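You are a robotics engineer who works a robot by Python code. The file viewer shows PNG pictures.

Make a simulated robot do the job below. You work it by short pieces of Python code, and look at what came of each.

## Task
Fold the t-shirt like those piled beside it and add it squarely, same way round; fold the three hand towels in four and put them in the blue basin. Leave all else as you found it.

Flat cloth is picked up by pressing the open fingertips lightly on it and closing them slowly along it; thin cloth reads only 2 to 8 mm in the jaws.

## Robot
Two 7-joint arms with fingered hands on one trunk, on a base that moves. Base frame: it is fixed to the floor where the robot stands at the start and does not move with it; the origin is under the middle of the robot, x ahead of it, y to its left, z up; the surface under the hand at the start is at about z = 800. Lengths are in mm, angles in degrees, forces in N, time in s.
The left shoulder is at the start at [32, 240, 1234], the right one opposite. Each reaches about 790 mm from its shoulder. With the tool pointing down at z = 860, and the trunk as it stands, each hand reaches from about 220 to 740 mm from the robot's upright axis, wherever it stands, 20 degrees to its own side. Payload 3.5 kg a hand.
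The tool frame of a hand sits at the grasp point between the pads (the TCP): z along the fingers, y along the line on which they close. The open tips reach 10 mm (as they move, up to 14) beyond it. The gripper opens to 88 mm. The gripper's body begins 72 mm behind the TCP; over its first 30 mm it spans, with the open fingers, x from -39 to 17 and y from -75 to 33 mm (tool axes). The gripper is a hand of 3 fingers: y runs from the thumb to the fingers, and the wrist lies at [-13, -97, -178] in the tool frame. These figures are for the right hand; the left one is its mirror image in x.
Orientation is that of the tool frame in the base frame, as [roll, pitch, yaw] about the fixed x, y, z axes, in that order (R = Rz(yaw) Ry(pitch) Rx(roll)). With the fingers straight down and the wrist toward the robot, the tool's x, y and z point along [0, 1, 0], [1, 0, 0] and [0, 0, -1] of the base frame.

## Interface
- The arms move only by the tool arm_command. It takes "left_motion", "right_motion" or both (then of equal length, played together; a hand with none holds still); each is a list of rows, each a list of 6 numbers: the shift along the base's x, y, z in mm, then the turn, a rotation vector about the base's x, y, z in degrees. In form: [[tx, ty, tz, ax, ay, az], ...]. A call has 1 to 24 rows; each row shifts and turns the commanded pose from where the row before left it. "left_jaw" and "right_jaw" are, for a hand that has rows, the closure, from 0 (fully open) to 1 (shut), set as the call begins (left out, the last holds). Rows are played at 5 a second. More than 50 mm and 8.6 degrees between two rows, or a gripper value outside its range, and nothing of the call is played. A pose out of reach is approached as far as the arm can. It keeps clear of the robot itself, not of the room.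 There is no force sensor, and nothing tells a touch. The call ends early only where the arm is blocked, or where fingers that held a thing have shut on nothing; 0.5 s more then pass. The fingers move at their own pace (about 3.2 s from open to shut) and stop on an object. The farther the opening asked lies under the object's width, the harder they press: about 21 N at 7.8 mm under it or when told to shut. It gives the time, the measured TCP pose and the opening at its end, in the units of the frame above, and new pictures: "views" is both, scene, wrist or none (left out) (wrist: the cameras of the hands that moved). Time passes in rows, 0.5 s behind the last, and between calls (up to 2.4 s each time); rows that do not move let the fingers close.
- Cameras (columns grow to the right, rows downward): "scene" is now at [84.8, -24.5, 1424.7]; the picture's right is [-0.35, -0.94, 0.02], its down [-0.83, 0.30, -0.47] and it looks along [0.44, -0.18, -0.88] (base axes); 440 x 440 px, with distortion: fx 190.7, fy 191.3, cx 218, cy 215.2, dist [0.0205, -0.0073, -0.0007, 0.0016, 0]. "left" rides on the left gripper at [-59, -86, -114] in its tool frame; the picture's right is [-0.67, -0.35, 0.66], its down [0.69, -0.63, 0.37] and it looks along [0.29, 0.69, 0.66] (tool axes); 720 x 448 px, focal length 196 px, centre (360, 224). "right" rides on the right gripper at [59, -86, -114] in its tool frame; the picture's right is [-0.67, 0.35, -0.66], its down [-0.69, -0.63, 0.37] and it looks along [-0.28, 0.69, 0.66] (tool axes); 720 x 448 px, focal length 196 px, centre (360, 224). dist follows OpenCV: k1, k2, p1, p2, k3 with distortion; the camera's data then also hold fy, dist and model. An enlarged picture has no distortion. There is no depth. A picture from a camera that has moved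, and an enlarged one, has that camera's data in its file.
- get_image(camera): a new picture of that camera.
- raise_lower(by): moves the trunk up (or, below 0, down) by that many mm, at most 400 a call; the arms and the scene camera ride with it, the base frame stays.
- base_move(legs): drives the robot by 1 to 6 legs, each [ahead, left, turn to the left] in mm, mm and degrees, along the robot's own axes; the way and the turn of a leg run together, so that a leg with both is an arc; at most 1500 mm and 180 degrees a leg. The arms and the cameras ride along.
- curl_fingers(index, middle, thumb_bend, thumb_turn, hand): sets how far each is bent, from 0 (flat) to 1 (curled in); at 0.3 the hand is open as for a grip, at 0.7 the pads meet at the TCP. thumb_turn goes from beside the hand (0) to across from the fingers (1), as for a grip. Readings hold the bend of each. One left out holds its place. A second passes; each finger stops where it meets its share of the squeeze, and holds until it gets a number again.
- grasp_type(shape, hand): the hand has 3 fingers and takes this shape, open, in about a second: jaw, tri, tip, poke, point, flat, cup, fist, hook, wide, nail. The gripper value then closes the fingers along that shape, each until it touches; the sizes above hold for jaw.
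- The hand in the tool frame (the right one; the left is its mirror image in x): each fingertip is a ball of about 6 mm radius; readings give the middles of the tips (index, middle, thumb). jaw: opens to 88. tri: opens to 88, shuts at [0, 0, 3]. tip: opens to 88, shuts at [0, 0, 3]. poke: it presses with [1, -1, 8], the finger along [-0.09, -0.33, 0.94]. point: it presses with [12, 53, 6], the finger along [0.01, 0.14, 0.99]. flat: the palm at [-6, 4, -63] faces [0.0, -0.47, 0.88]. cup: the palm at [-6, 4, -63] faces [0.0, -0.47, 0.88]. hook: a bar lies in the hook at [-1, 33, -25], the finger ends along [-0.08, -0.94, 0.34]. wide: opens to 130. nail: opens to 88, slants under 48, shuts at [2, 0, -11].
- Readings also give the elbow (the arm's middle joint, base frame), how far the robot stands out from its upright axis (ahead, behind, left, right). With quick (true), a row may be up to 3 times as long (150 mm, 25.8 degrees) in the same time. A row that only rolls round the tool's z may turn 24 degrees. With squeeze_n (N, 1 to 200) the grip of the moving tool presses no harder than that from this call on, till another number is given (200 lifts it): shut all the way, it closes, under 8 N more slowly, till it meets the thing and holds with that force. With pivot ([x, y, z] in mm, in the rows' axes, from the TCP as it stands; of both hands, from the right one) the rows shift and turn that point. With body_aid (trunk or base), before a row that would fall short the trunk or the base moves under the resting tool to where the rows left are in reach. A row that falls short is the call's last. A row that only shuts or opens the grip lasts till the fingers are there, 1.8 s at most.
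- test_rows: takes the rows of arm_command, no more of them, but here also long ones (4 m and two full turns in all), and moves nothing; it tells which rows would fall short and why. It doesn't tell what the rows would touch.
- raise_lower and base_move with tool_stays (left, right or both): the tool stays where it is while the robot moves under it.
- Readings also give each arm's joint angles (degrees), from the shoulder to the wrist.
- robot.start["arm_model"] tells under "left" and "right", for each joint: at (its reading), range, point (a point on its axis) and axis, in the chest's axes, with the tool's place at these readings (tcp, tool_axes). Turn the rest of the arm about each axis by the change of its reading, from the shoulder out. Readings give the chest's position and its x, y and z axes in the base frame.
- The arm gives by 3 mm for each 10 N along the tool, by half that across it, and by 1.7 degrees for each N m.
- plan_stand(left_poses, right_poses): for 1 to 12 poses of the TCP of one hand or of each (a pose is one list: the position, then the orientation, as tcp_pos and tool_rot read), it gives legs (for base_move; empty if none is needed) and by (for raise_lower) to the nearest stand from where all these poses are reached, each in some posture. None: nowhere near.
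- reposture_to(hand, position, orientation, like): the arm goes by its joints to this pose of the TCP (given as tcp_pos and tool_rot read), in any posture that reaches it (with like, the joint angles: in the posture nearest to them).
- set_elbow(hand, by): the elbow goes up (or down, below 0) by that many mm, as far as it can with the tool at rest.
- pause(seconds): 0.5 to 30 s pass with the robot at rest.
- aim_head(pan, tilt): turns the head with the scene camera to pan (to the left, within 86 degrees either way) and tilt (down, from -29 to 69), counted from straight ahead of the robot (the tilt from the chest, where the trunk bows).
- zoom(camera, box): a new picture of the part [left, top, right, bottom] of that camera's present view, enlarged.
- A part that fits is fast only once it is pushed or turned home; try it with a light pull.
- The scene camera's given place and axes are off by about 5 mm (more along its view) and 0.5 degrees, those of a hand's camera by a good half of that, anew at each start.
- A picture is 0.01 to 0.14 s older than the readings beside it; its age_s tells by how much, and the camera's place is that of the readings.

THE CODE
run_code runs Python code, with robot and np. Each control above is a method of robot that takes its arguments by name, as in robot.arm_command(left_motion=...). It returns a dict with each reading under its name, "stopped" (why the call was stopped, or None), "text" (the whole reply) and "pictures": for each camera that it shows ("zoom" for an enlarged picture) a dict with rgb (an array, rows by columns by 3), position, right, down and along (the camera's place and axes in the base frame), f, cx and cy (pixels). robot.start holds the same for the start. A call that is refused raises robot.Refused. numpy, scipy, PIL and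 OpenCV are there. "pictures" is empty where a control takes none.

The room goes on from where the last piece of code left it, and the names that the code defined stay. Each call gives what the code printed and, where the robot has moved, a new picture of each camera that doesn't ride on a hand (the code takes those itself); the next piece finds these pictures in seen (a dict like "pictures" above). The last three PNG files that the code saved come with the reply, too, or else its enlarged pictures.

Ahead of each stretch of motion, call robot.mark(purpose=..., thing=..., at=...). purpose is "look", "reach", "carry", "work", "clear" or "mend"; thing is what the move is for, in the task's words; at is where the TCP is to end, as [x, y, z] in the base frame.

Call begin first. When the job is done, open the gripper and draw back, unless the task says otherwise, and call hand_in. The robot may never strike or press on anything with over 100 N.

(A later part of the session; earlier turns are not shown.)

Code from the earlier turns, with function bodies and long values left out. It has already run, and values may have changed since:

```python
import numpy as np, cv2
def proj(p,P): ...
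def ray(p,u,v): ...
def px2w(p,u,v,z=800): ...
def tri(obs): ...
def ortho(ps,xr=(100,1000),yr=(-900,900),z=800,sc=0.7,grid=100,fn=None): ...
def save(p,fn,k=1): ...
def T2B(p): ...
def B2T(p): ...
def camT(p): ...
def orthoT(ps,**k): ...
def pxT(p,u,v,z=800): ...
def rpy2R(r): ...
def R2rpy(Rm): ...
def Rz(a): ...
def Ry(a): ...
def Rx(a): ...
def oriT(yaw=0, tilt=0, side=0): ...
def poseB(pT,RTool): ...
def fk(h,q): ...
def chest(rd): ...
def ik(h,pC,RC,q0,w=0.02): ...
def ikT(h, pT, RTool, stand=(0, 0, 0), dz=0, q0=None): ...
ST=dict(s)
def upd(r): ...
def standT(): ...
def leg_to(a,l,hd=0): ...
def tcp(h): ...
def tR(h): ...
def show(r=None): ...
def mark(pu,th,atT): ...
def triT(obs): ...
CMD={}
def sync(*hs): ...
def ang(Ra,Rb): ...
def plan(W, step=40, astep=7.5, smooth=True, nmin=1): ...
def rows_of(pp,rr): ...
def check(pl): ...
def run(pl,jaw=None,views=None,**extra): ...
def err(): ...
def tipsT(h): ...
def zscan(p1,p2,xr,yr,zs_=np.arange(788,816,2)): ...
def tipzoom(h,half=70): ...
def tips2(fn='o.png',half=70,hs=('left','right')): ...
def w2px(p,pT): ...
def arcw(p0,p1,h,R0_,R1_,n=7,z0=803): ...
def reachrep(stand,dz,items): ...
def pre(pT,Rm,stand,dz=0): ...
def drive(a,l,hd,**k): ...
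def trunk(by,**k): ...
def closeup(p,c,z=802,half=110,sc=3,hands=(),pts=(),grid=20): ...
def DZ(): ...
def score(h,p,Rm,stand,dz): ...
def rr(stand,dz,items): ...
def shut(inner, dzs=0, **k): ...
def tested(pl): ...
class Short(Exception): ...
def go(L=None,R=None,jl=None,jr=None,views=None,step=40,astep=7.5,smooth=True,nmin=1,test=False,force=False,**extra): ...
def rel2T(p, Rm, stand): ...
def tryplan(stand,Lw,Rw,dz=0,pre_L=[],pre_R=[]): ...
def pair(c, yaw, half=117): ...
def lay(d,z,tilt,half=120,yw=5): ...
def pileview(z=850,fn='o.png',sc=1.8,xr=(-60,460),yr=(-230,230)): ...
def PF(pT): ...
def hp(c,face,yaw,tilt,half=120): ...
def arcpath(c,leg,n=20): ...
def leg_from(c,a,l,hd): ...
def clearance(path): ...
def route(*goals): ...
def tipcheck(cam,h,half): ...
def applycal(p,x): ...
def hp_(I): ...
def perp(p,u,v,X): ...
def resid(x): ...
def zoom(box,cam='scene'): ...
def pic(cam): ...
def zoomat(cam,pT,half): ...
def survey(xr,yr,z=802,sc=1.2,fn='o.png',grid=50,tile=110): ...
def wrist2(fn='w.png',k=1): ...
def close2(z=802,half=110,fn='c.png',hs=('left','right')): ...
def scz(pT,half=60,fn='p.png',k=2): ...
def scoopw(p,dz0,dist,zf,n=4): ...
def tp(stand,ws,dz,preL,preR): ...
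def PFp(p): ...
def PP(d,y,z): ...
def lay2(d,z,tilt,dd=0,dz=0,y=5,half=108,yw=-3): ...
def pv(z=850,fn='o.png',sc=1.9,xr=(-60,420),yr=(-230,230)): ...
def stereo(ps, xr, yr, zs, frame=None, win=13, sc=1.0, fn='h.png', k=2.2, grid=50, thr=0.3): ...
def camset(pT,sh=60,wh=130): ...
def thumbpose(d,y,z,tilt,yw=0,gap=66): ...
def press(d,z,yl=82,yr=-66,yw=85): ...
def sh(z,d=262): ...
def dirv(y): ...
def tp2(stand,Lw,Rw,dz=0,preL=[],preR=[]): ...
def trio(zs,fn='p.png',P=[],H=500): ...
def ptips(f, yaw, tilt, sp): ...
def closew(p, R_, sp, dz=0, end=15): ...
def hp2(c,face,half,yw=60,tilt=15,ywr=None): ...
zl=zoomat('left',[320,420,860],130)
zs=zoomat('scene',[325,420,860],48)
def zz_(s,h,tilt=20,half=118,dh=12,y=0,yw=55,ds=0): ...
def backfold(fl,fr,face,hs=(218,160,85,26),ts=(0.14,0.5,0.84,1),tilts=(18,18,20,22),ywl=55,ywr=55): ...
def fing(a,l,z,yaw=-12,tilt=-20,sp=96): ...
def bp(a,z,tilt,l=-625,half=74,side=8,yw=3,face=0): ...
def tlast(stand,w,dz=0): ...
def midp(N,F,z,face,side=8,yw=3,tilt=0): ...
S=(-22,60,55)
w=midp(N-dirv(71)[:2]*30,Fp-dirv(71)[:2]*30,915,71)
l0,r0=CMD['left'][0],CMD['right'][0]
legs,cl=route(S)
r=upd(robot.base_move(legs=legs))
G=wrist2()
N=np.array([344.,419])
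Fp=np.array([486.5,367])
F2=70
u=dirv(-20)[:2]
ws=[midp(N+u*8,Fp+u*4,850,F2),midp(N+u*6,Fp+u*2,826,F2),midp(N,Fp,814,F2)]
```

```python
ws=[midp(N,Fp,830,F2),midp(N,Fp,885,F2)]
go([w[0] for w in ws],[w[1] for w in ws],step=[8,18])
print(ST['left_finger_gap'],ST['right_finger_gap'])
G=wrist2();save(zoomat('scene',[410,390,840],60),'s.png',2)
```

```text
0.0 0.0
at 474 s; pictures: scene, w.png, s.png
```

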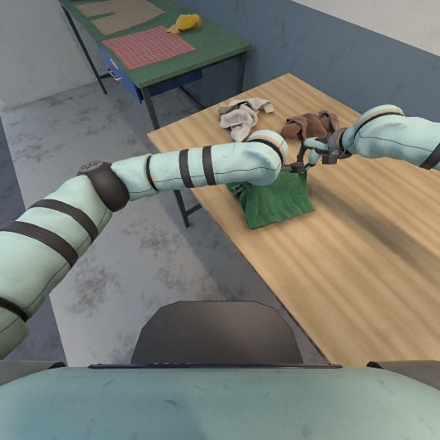

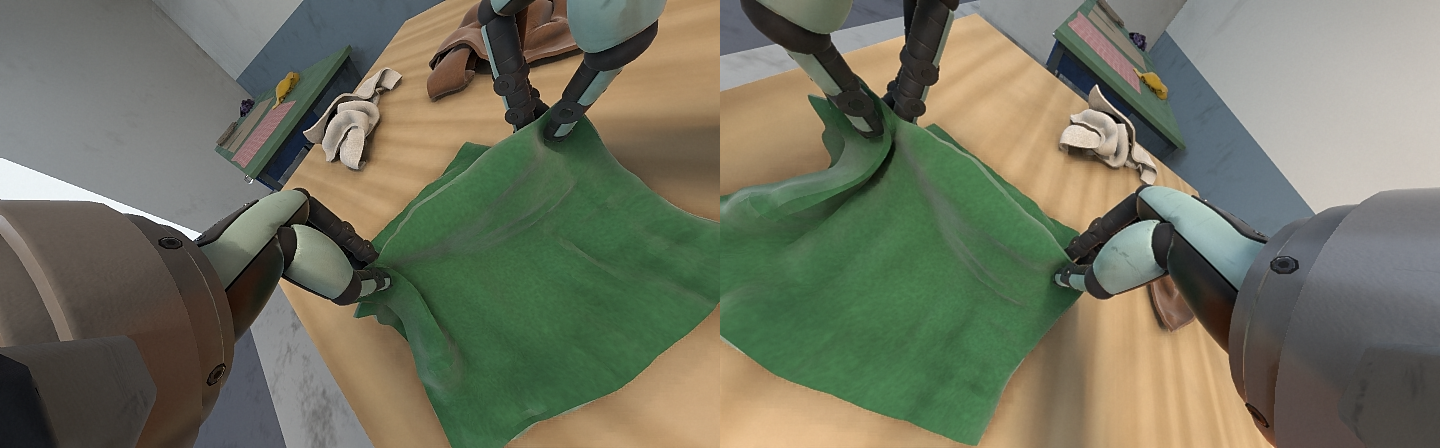

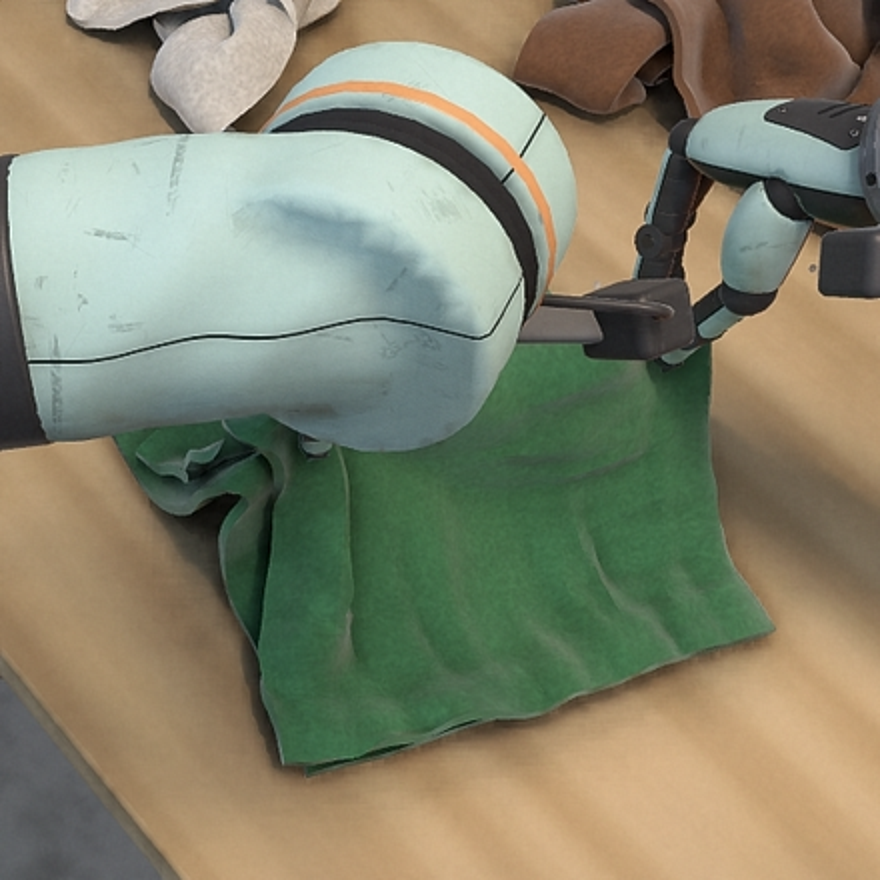

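```python
c=[315,430,845]
z1=zoomat('scene',c,24);z2=zoomat('left',c,50);save(z1,'s.png',2);save(z2,'p.png',1.5)
for u_,v_ in [(235,497)]:
    zs_=zoomat('scene',[410,390,840],60)
    print([pxT(zs_,u_/2,v_/2,z).round() for z in (810,830,850,870)])
```

```text
[array([339., 436., 810.]), array([328., 426., 830.]), array([317., 416., 850.]), array([307., 406., 870.])]
at 474 s; pictures: s.png, p.png
```

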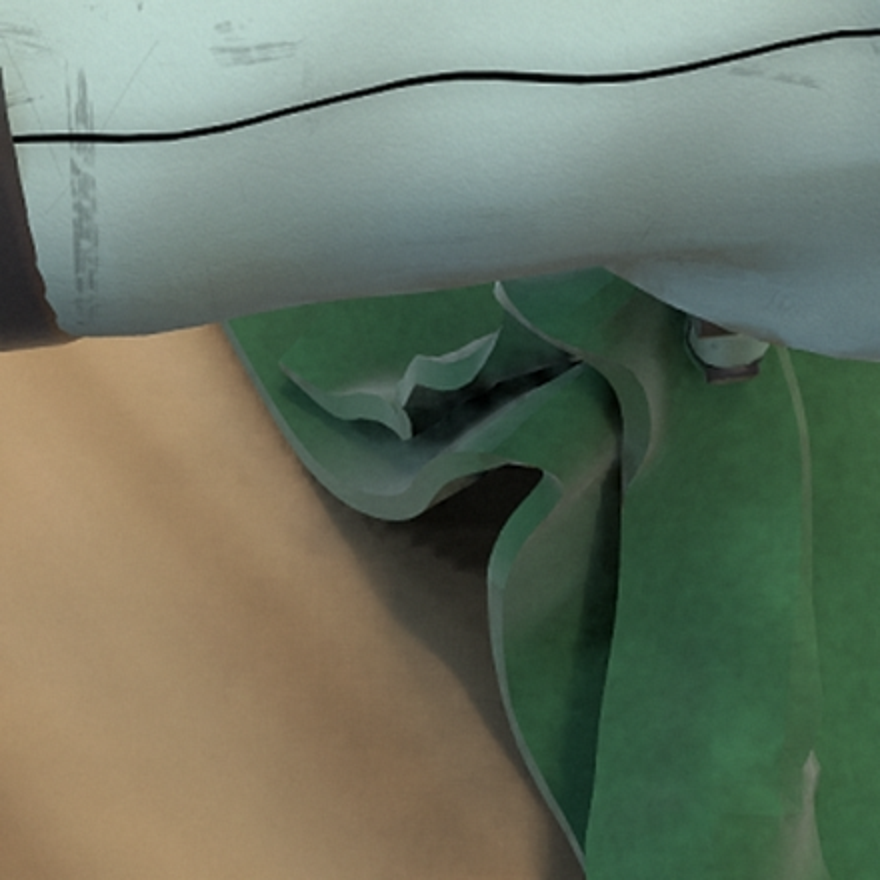

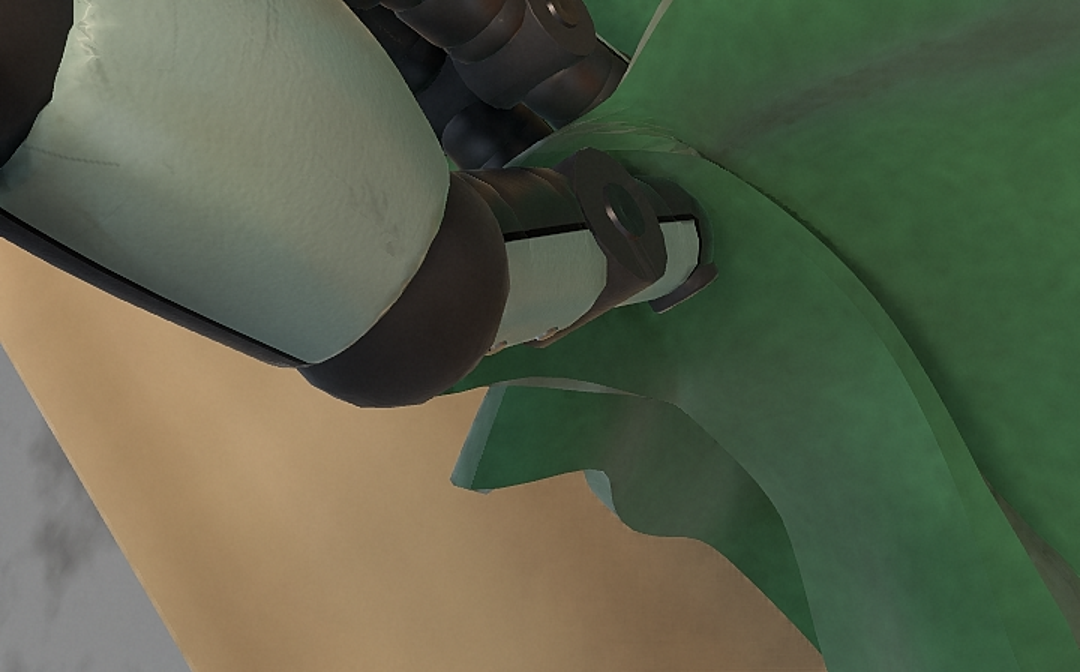

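```python
print(triT([(z1,540/2,470/2),(z2,603/1.5,472/1.5)]),triT([(z1,400/2,518/2),(z2,455/1.5,485/1.5)]),tcp('left'))
```

```text
(array([312.1, 406.3, 862. ]), [array([4.8, 9. ]), array([-14.4, -12.3])]) (array([295.5, 422.3, 852.4]), [array([-2.3, -5.7]), array([7.2, 7.6])]) [343.86074849 420.07776143 883.2       ]
at 474 s; pictures: none, as the robot has not moved
```

```python
ws=[midp(N,Fp,940,F2),midp(N,Fp,990,F2,tilt=8)]
go([w[0] for w in ws],[w[1] for w in ws],step=20)
print(ST['left_finger_gap'],ST['right_finger_gap'])
G=wrist2();save(zoomat('scene',[410,390,900],60),'s.png',2)
```

```text
0.0 0.0
at 476 s; pictures: scene, w.png, s.png
```

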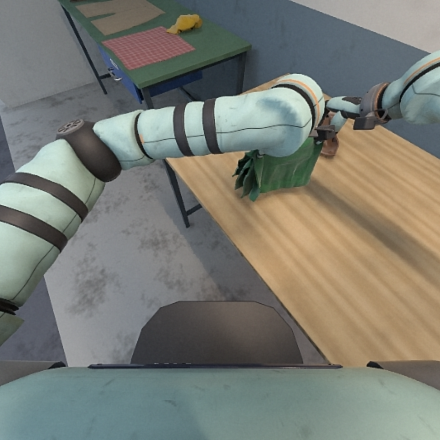

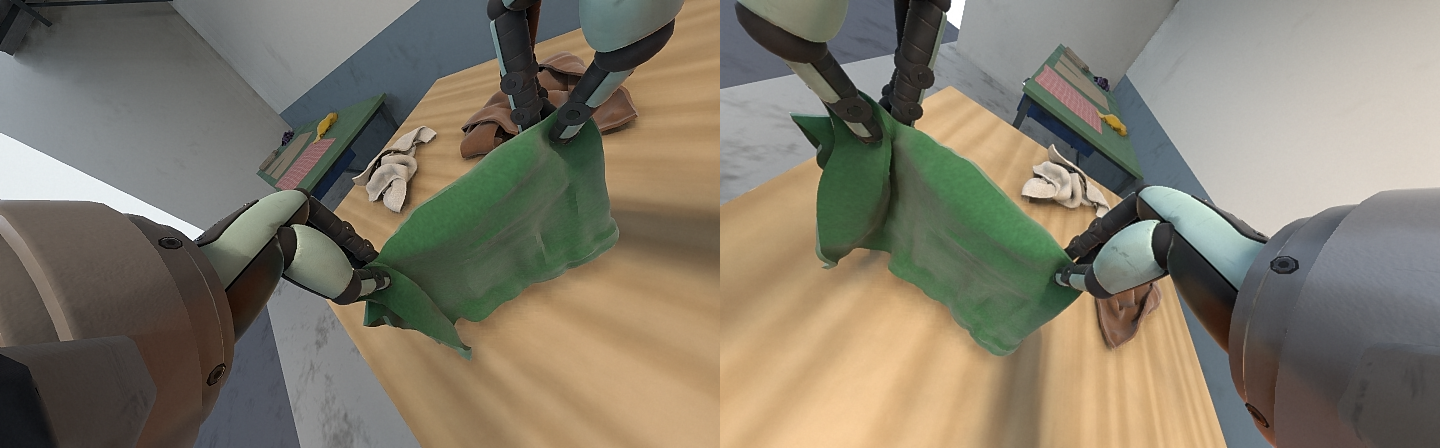

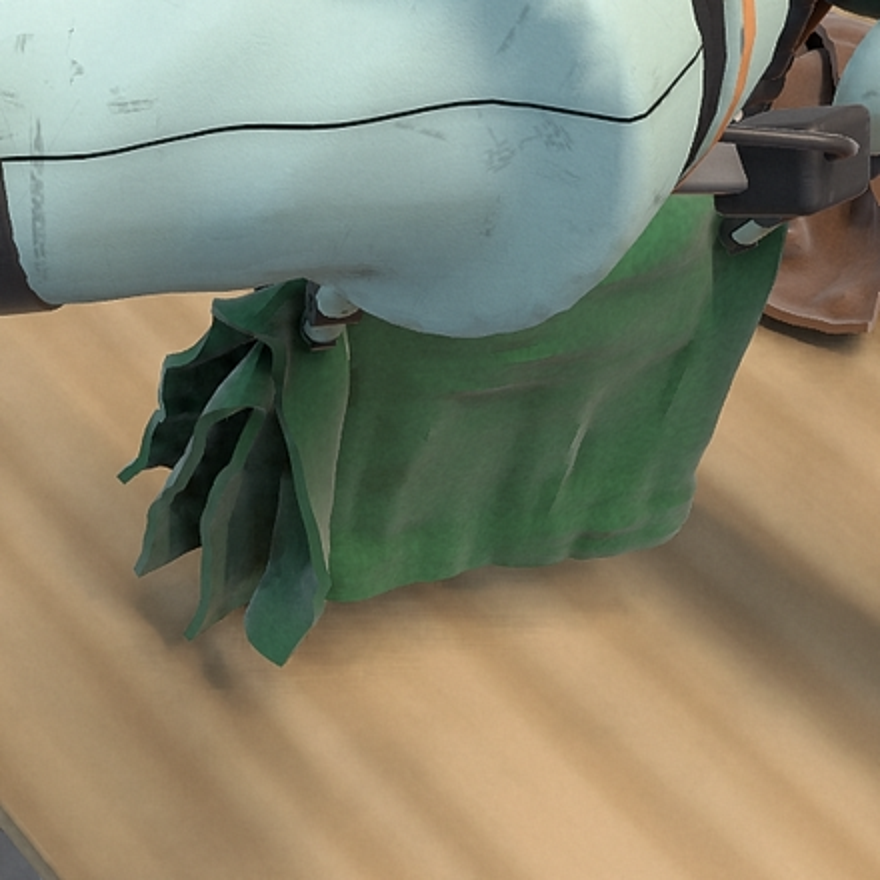

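```python
S=(6,-582,0);mark('carry','green hand towel',[560,-550,1075])
w=bp(520,1150,15,l=-600,half=76)
go([pre(w[0][0],w[0][1],S)],[pre(w[1][0],w[1][1],S)],step=35,astep=5)
legs,cl=route((-45,-280,18),S);print(cl)
r=upd(robot.base_move(legs=legs));sync();print(r.get('stopped'),standT(),ST['stands out'] if 'stands out' in ST else '')
trunk(-75);print(DZ(),tcp('left'),tcp('right'),ST['chest position'],ST['chest axes'])
G=wrist2();z=zoomat('scene',[720,-620,880],80);save(z,'s.png',2)
```

```text
(36, 27)
None [   5.39736956 -579.14233      -0.6       ] [550.0, 260.0, 410.0, 460.0]
-207.20000000000005 [ 519.32367823 -516.77303261 1075.3       ] [ 519.45928051 -668.38448208 1075.5       ] [-146.7, -565.6, 1029.3] [[0.8872, -0.3522, -0.298], [0.369, 0.9294, 0.0001], [0.277, -0.1101, 0.9546]]
at 485 s; pictures: scene, w.png, s.png
```

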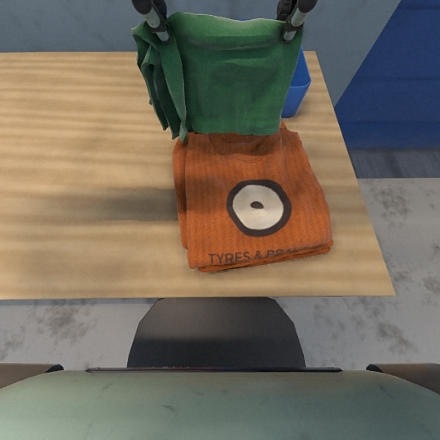

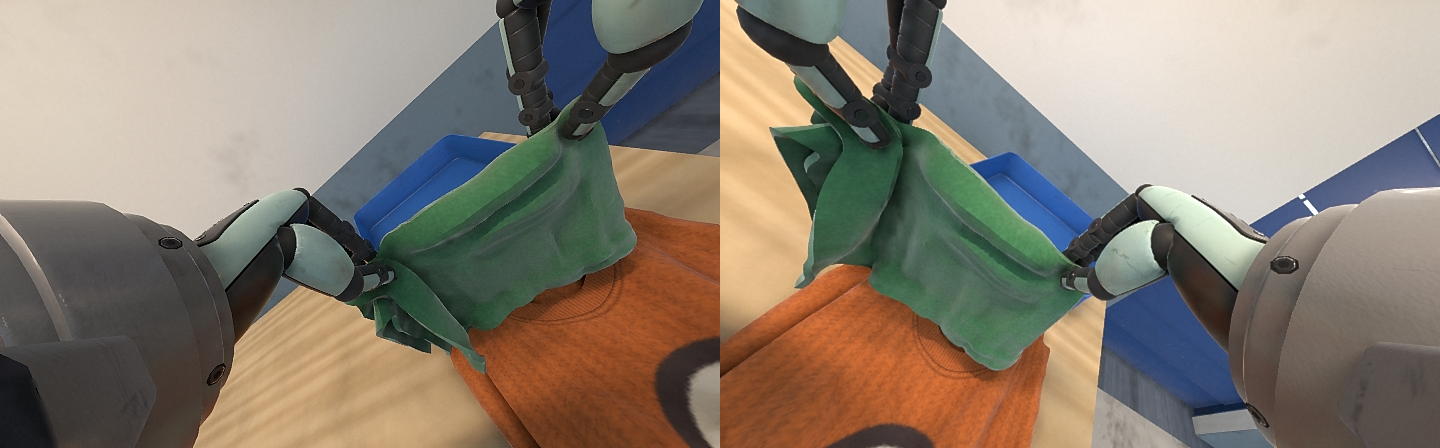

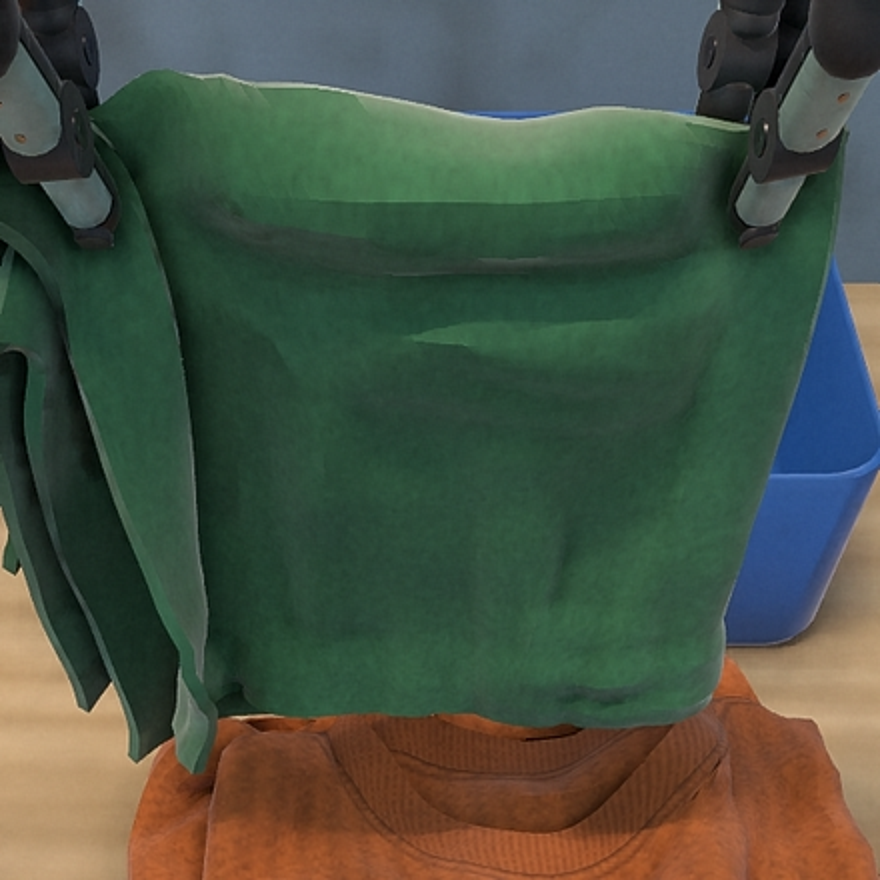

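```python
for a,z,t in [(850,855,15),(840,855,20),(830,855,18),(820,855,15),(810,850,15),(850,870,28),(830,860,24)]:
    w=bp(a,z,t,l=-610,half=76);w0=bp(735,1060,20,l=-610,half=76)
    pl=plan({'left':[w0[0],w[0]],'right':[w0[1],w[1]]},45,8);ok,tx=tested(pl)
    print(a,z,t,'wrist',(w[0][0]+w[0][1]@np.array([13,-97,-178])).round(),'OK' if ok else [x[x.find('(row'):][:130] for x in tx.split('\n') if 'fall short' in x])
print(ST['trunk travel left (down, up)'])
```

```text
850 855 15 wrist [ 712. -493.  999.] ['(row 12: the arm is stretched; short by 32.0 mm and 1.0 degrees; the last pose is in reach with the trunk moved by -50.0 mm; with ', '(row 12: the arm is stretched; short by 6.0 mm and 0.0 degrees; the last pose is in reach with the trunk moved by -100.0 mm; with ']
840 855 20 wrist [ 690. -495.  986.] OK
830 855 18 wrist [ 685. -494.  991.] OK
820 855 15 wrist [ 682. -493.  999.] OK
810 850 15 wrist [ 672. -493.  994.] OK
850 870 28 wrist [ 683. -497.  979.] OK
830 860 24 wrist [ 671. -496.  980.] OK
[-116.0, 339.0]
at 487 s; pictures: scene
```

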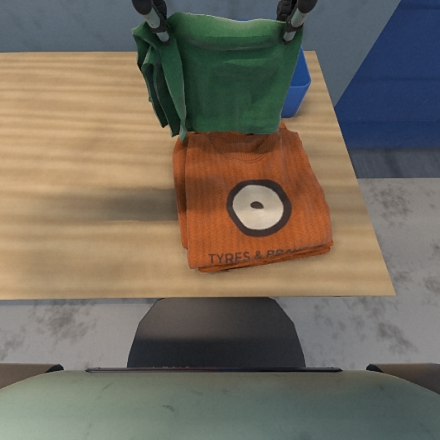

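```python
print(triT([(z,197/2,773/2),(G[0],483,372),(G[1],799-720,289)]))
print(triT([(z,135/2,762/2),(G[0],430,352)]),triT([(z,87/2,712/2),(G[0],392,341)]))
print(triT([(z,700/2,718/2),(G[0],635,245),(G[1],1000-720,369)]))
zl=zoomat('left',[520,-480,960],70);zs=zoomat('scene',[520,-490,980],45);trio([zs,zl])
```

```text
Traceback (most recent call last):
  File "code191", line 1, in <module>
    print(triT([(z,197/2,773/2),(G[0],483,372),(G[1],799-720,289)]))
          ~~~~^^^^^^^^^^^^^^^^^^^^^^^^^^^^^^^^^^^^^^^^^^^^^^^^^^^^^
  File "code9", line 3, in triT
    X,e=tri(obs);return B2T(X).round(1),e
        ~~~^^^^^
  File "code2", line 26, in tri
    d=ray(p,u,v);M=np.eye(3)-np.outer(d,d);A+=M;b+=M@np.asarray(p['position'])
  File "code2", line 14, in ray
    if 'dist' in p and p.get('dist') is not None:
       ^^^^^^^^^^^
TypeError: argument of type 'int' is not iterable
at 487 s; pictures: none, as the robot has not moved
```

```python
z=zoomat('scene',[720,-620,880],80)
print(triT([(z,197/2,773/2),(G[0],483,372),(G[1],799-720,289)]))
print(triT([(z,135/2,762/2),(G[0],430,352)]),triT([(z,87/2,712/2),(G[0],392,341)]))
print(triT([(z,700/2,718/2),(G[0],635,245),(G[1],1000-720,369)]))
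zl=zoomat('left',[520,-480,960],70);zs=zoomat('scene',[520,-490,980],45);trio([zs,zl])
```

```text
(array([ 466.8, -527. ,  939.9]), [array([-5.1, -0.2]), array([ 3.3, -1.2]), array([ 1.4, -0.4])])
(array([ 522.2, -484.9,  889.5]), [array([-13.9,  -2.8]), array([ 7.4, -3.4])]) (array([ 545.4, -457.6,  902.8]), [array([-27.4, -14.6]), array([15.6, -2. ])])
(array([ 488. , -690.8,  937.9]), [array([-4.3,  2.7]), array([ 3.6, -2.8]), array([ 0.3, -1.1])])
at 488 s; pictures: p.png
```

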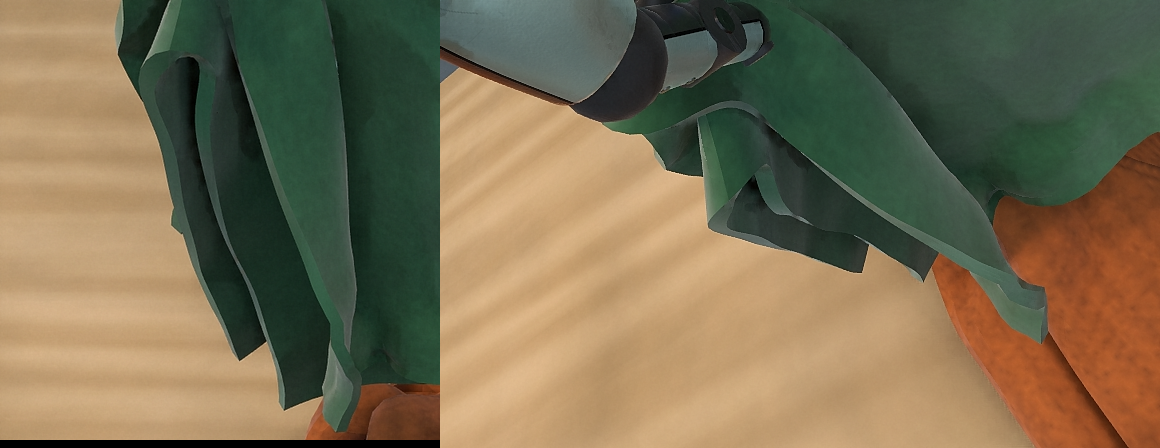

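```python
for a,b in [((340,430),(600,342)),((285,409),(483,281)),((239,360),(422,272))]:
    print(triT([(zs,*a),(zl,*b)]))
print([pxT(zs,178,232,zz).round() for zz in (930,950,970)])
```

```text
(array([ 469.9, -524.3,  936.7]), [array([-4.2,  0.1]), array([ 4.3, -3.3])])
(array([ 508. , -495.9,  907.9]), [array([-1.3, -0. ]), array([ 1.1, -0.8])])
(array([ 511.6, -482.9,  929.5]), [array([-0.6, -0.1]), array([ 0.5, -0.3])])
[array([ 581., -451.,  930.]), array([ 555., -461.,  950.]), array([ 528., -471.,  970.])]
at 488 s; pictures: none, as the robot has not moved
```

```python
LB=-628
pts=[(620,1095,18),(735,1092,24),(748,1030,24),(740,975,22),(765,940,21),(805,903,20),(838,858,21)]
ws=[bp(a,zz,t,l=LB,half=76) for a,zz,t in pts]
mark('carry','green hand towel',list(ws[-1][0][0]))
go([w[0] for w in ws],[w[1] for w in ws],test=True)
go([w[0] for w in ws[:4]],[w[1] for w in ws[:4]],step=[35,35,25,18])
G=wrist2();save(zoomat('scene',[760,-620,880],70),'s.png',2)
print(ST['left_elbow'],ST['right_elbow'])
```

```text
rows 13 OK
[296.0, -413.0, 1053.0] [23.0, -1033.0, 1061.0]
at 492 s; pictures: scene, w.png, s.png
```

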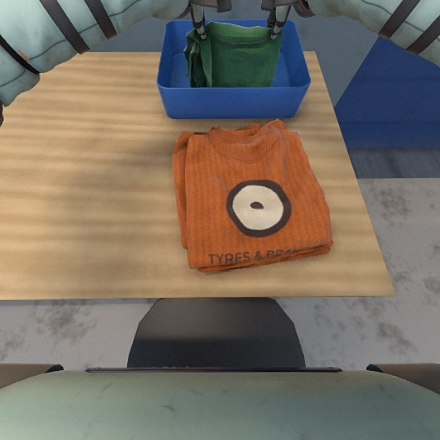

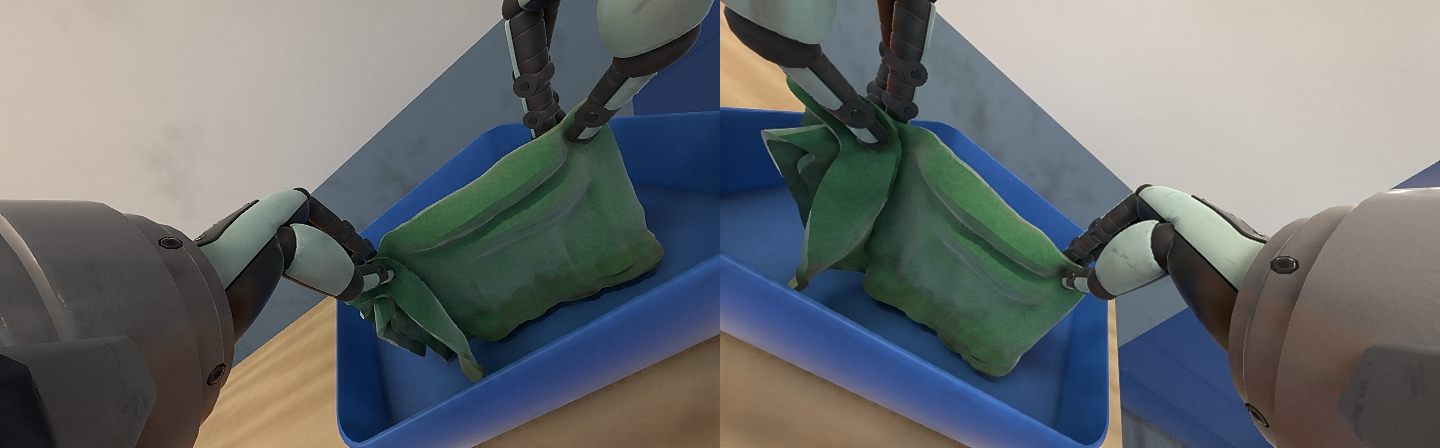

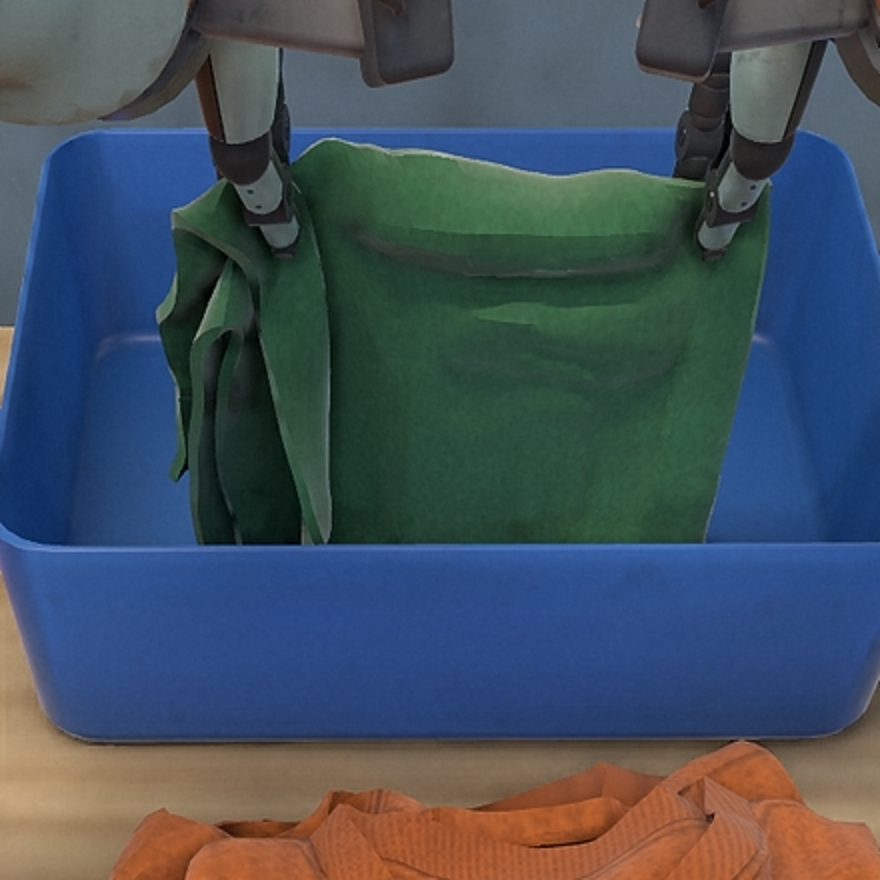

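```python
pts=[(746,948,22),(780,928,21),(815,895,20),(838,858,21)]
ws=[bp(a,zz,t,l=LB,half=76) for a,zz,t in pts]
go([w[0] for w in ws],[w[1] for w in ws],step=[12,16,16,14])
print(tcp('left'),tcp('right'))
G=wrist2();save(zoomat('scene',[760,-620,900],70),'s.png',2)
```

```text
[ 839.45650933 -552.63192899  856.4       ] [ 839.10504225 -704.64681797  855.9       ]
at 495 s; pictures: scene, w.png, s.png
```

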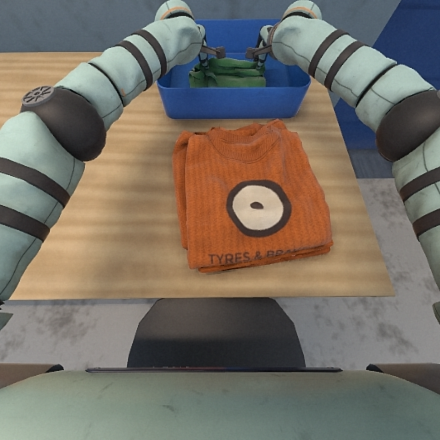

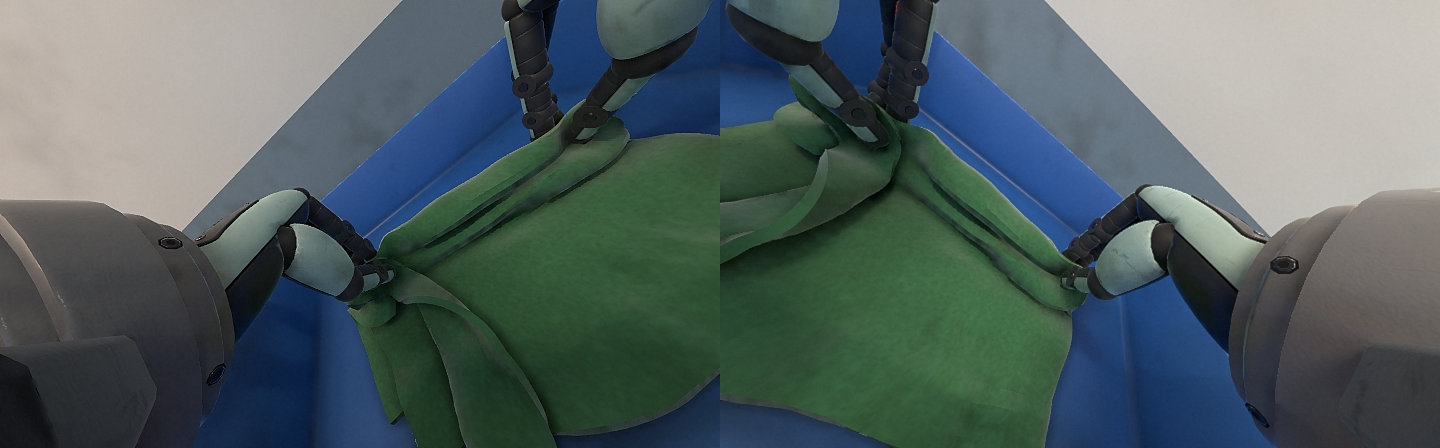

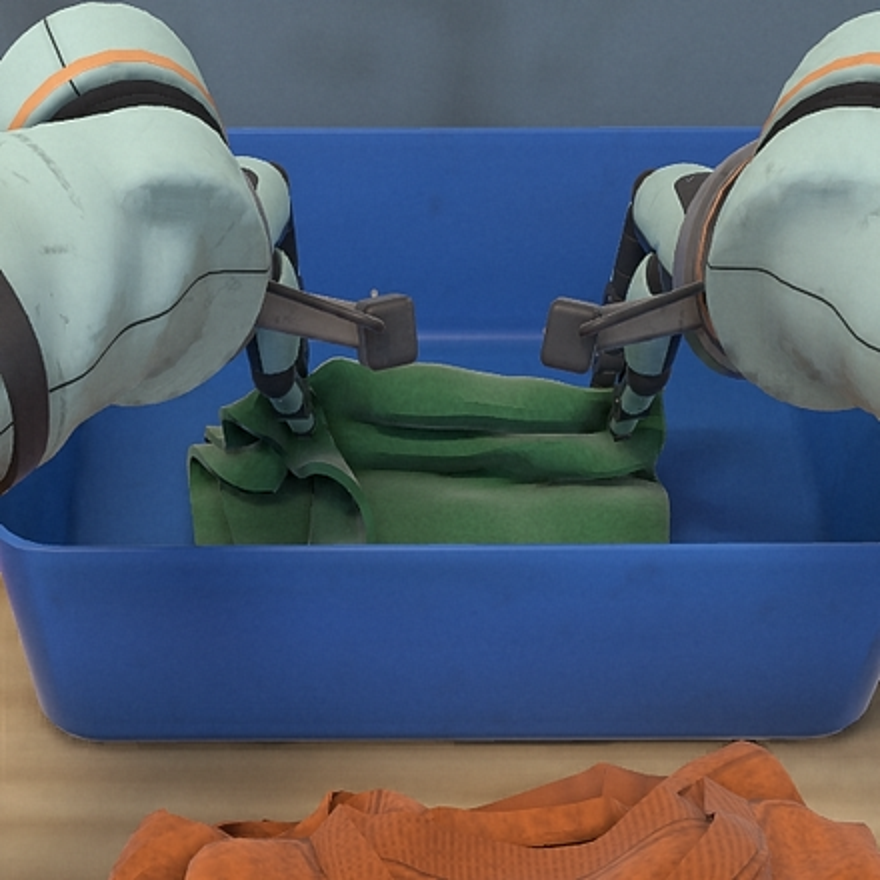

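```python
mark('clear','green hand towel',[780,-545,960])
pts=[(846,856,24),(853,860,27),(840,900,24),(790,965,8)]
ws=[bp(a,zz,t,l=LB,half=76 if zz<900 else 85) for a,zz,t in pts]
go([w[0] for w in ws],[w[1] for w in ws],test=True)
go([w[0] for w in ws],[w[1] for w in ws],jl=0.55,jr=0.55,step=[2,3,15,25])
G=wrist2();save(zoomat('scene',[760,-620,900],70),'s.png',2)
orthoT(G,xr=(660,980),yr=(-810,-450),z=820,sc=2.2,grid=50,fn='o.png')
```

```text
rows 5 OK
at 498 s; pictures: scene, w.png, s.png, o.png
```

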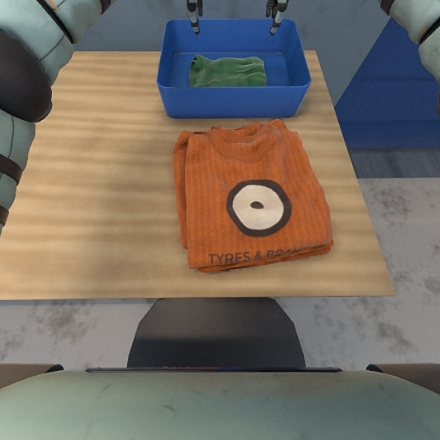

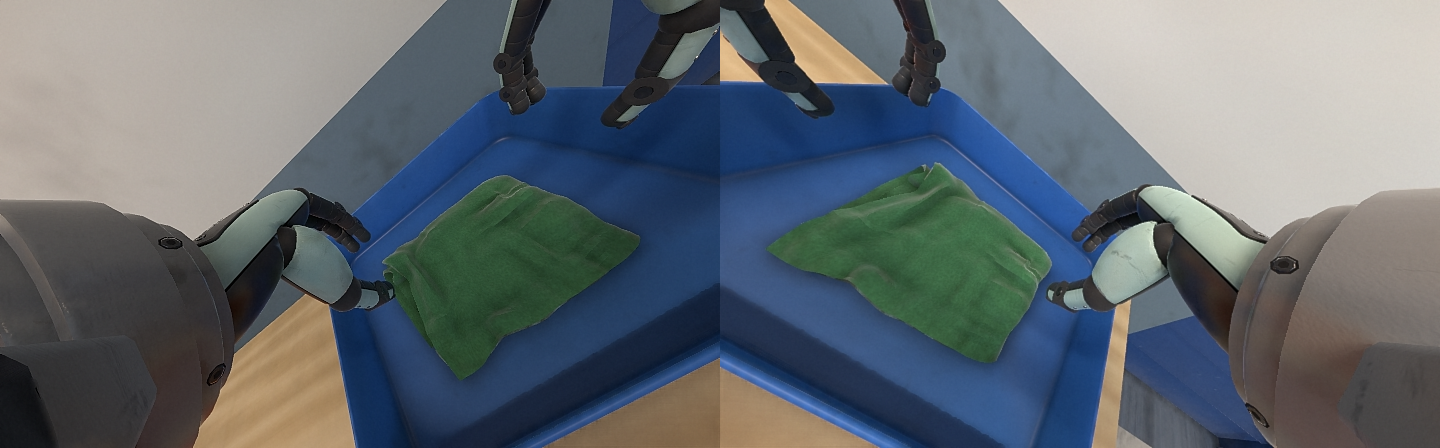

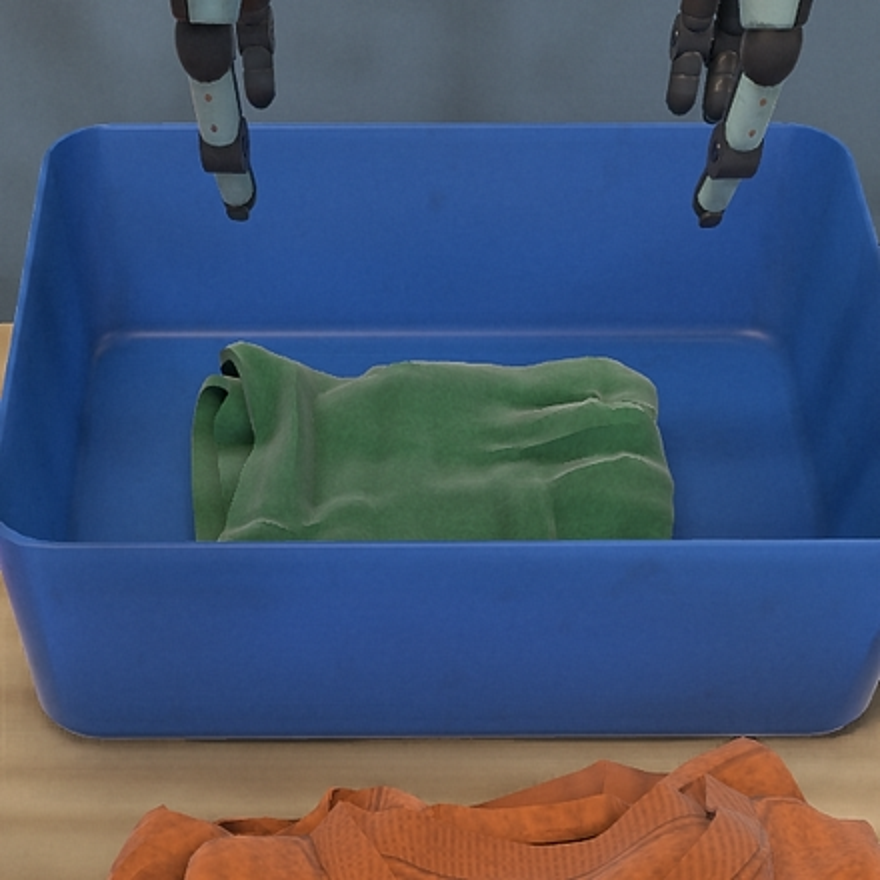

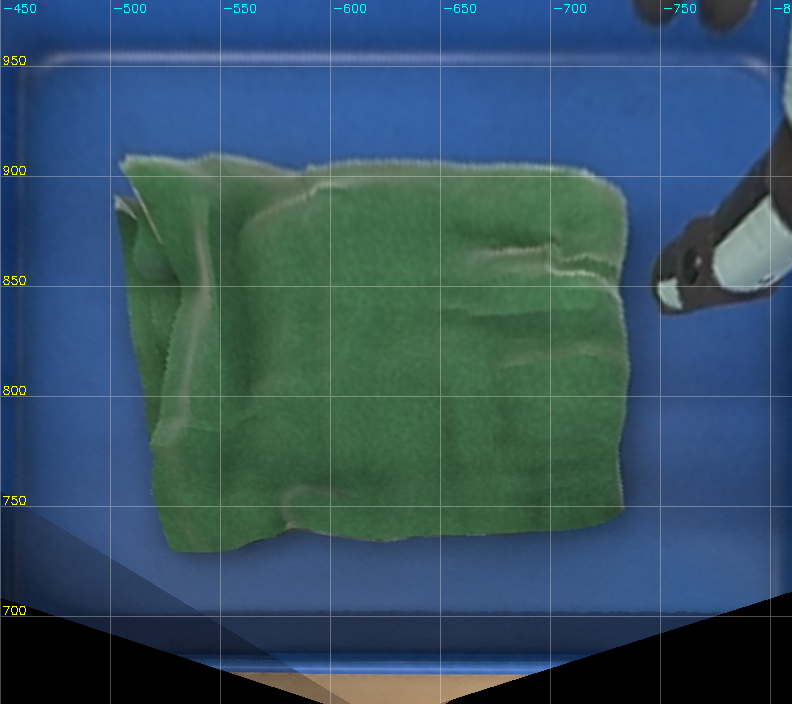

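```python
c=[815,-620,825]
cs=[[zoomat('scene',c,45)],[zoomat('left',c,115)],[zoomat('right',c,115)]]
Z,C=stereo(cs,(700,930),(-760,-480),list(range(800,870,1)),grid=20,win=13,k=3,thr=0.3)
trio([cs[1][0],cs[2][0]])
```

```text
at 498 s; pictures: h.png, p.png
```

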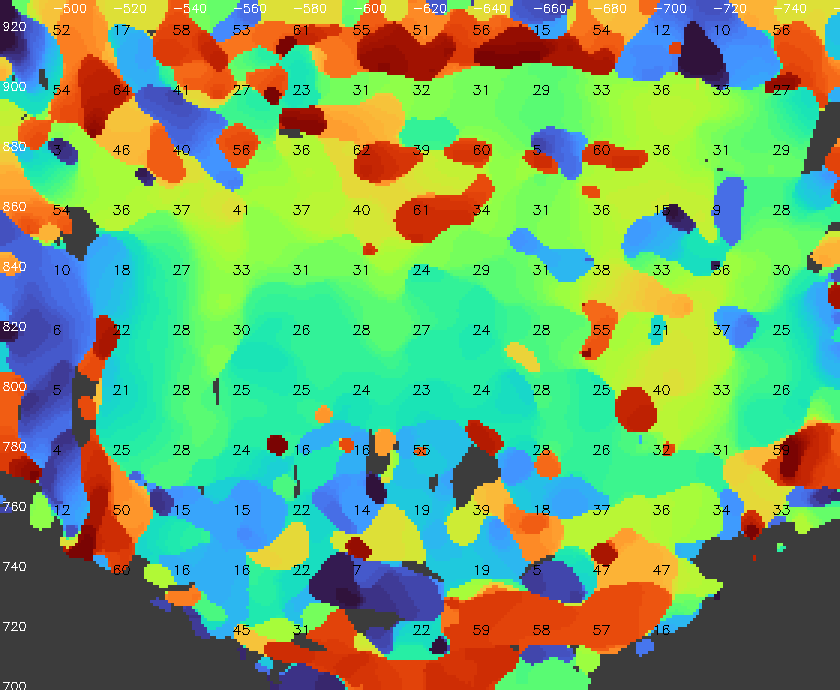

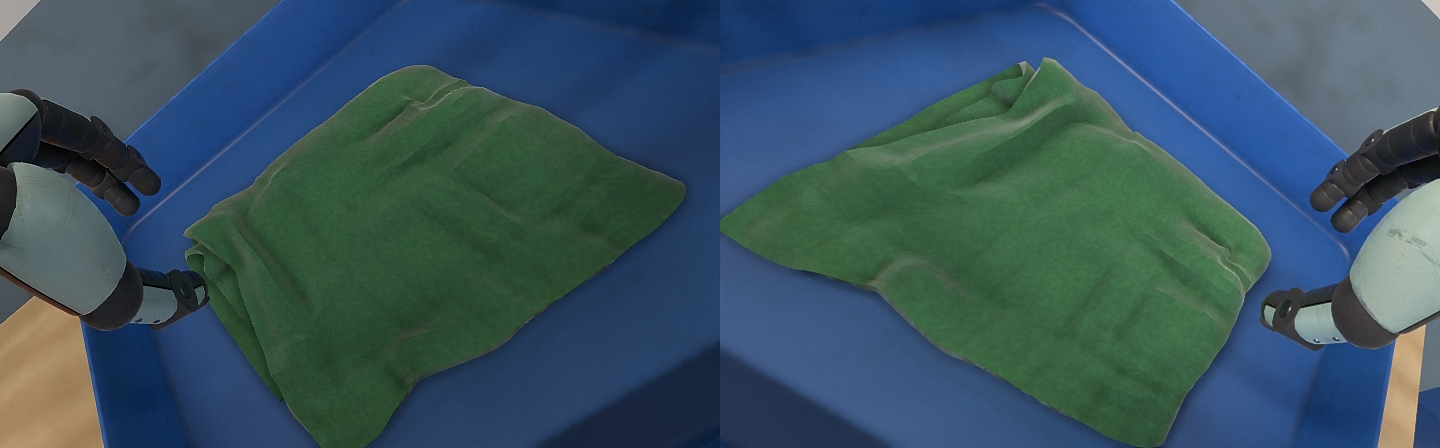

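```python
mark('reach','white hand towel',[480,750,1090])
S=(-35,560,0)
w=hp2([470,-580,950],0,215,yw=8,tilt=5)
w0=bp(700,990,8,l=-610,half=110)
go([w0[0],w[0]],[w0[1],w[1]],step=45)
trunk(170)
legs,cl=route(S);print(cl)
r=upd(robot.base_move(legs=legs));sync();print(r.get('stopped'),standT(),DZ(),tcp('left'),tcp('right'))
cw=[590,710,820];cb=[750,490,820]
save(zoomat('scene',cw,36),'s.png',2.2);save(zoomat('scene',cb,33),'o.png',2.2);G=wrist2()
```

```text
(42, 36)
None [-38.58360167 559.62018877   0.5       ] -24.40000000000009 [ 416.97370861  781.04617426 1119.        ] [ 426.51510803  350.77763986 1118.1       ]
at 509 s; pictures: scene, s.png, o.png, w.png
```

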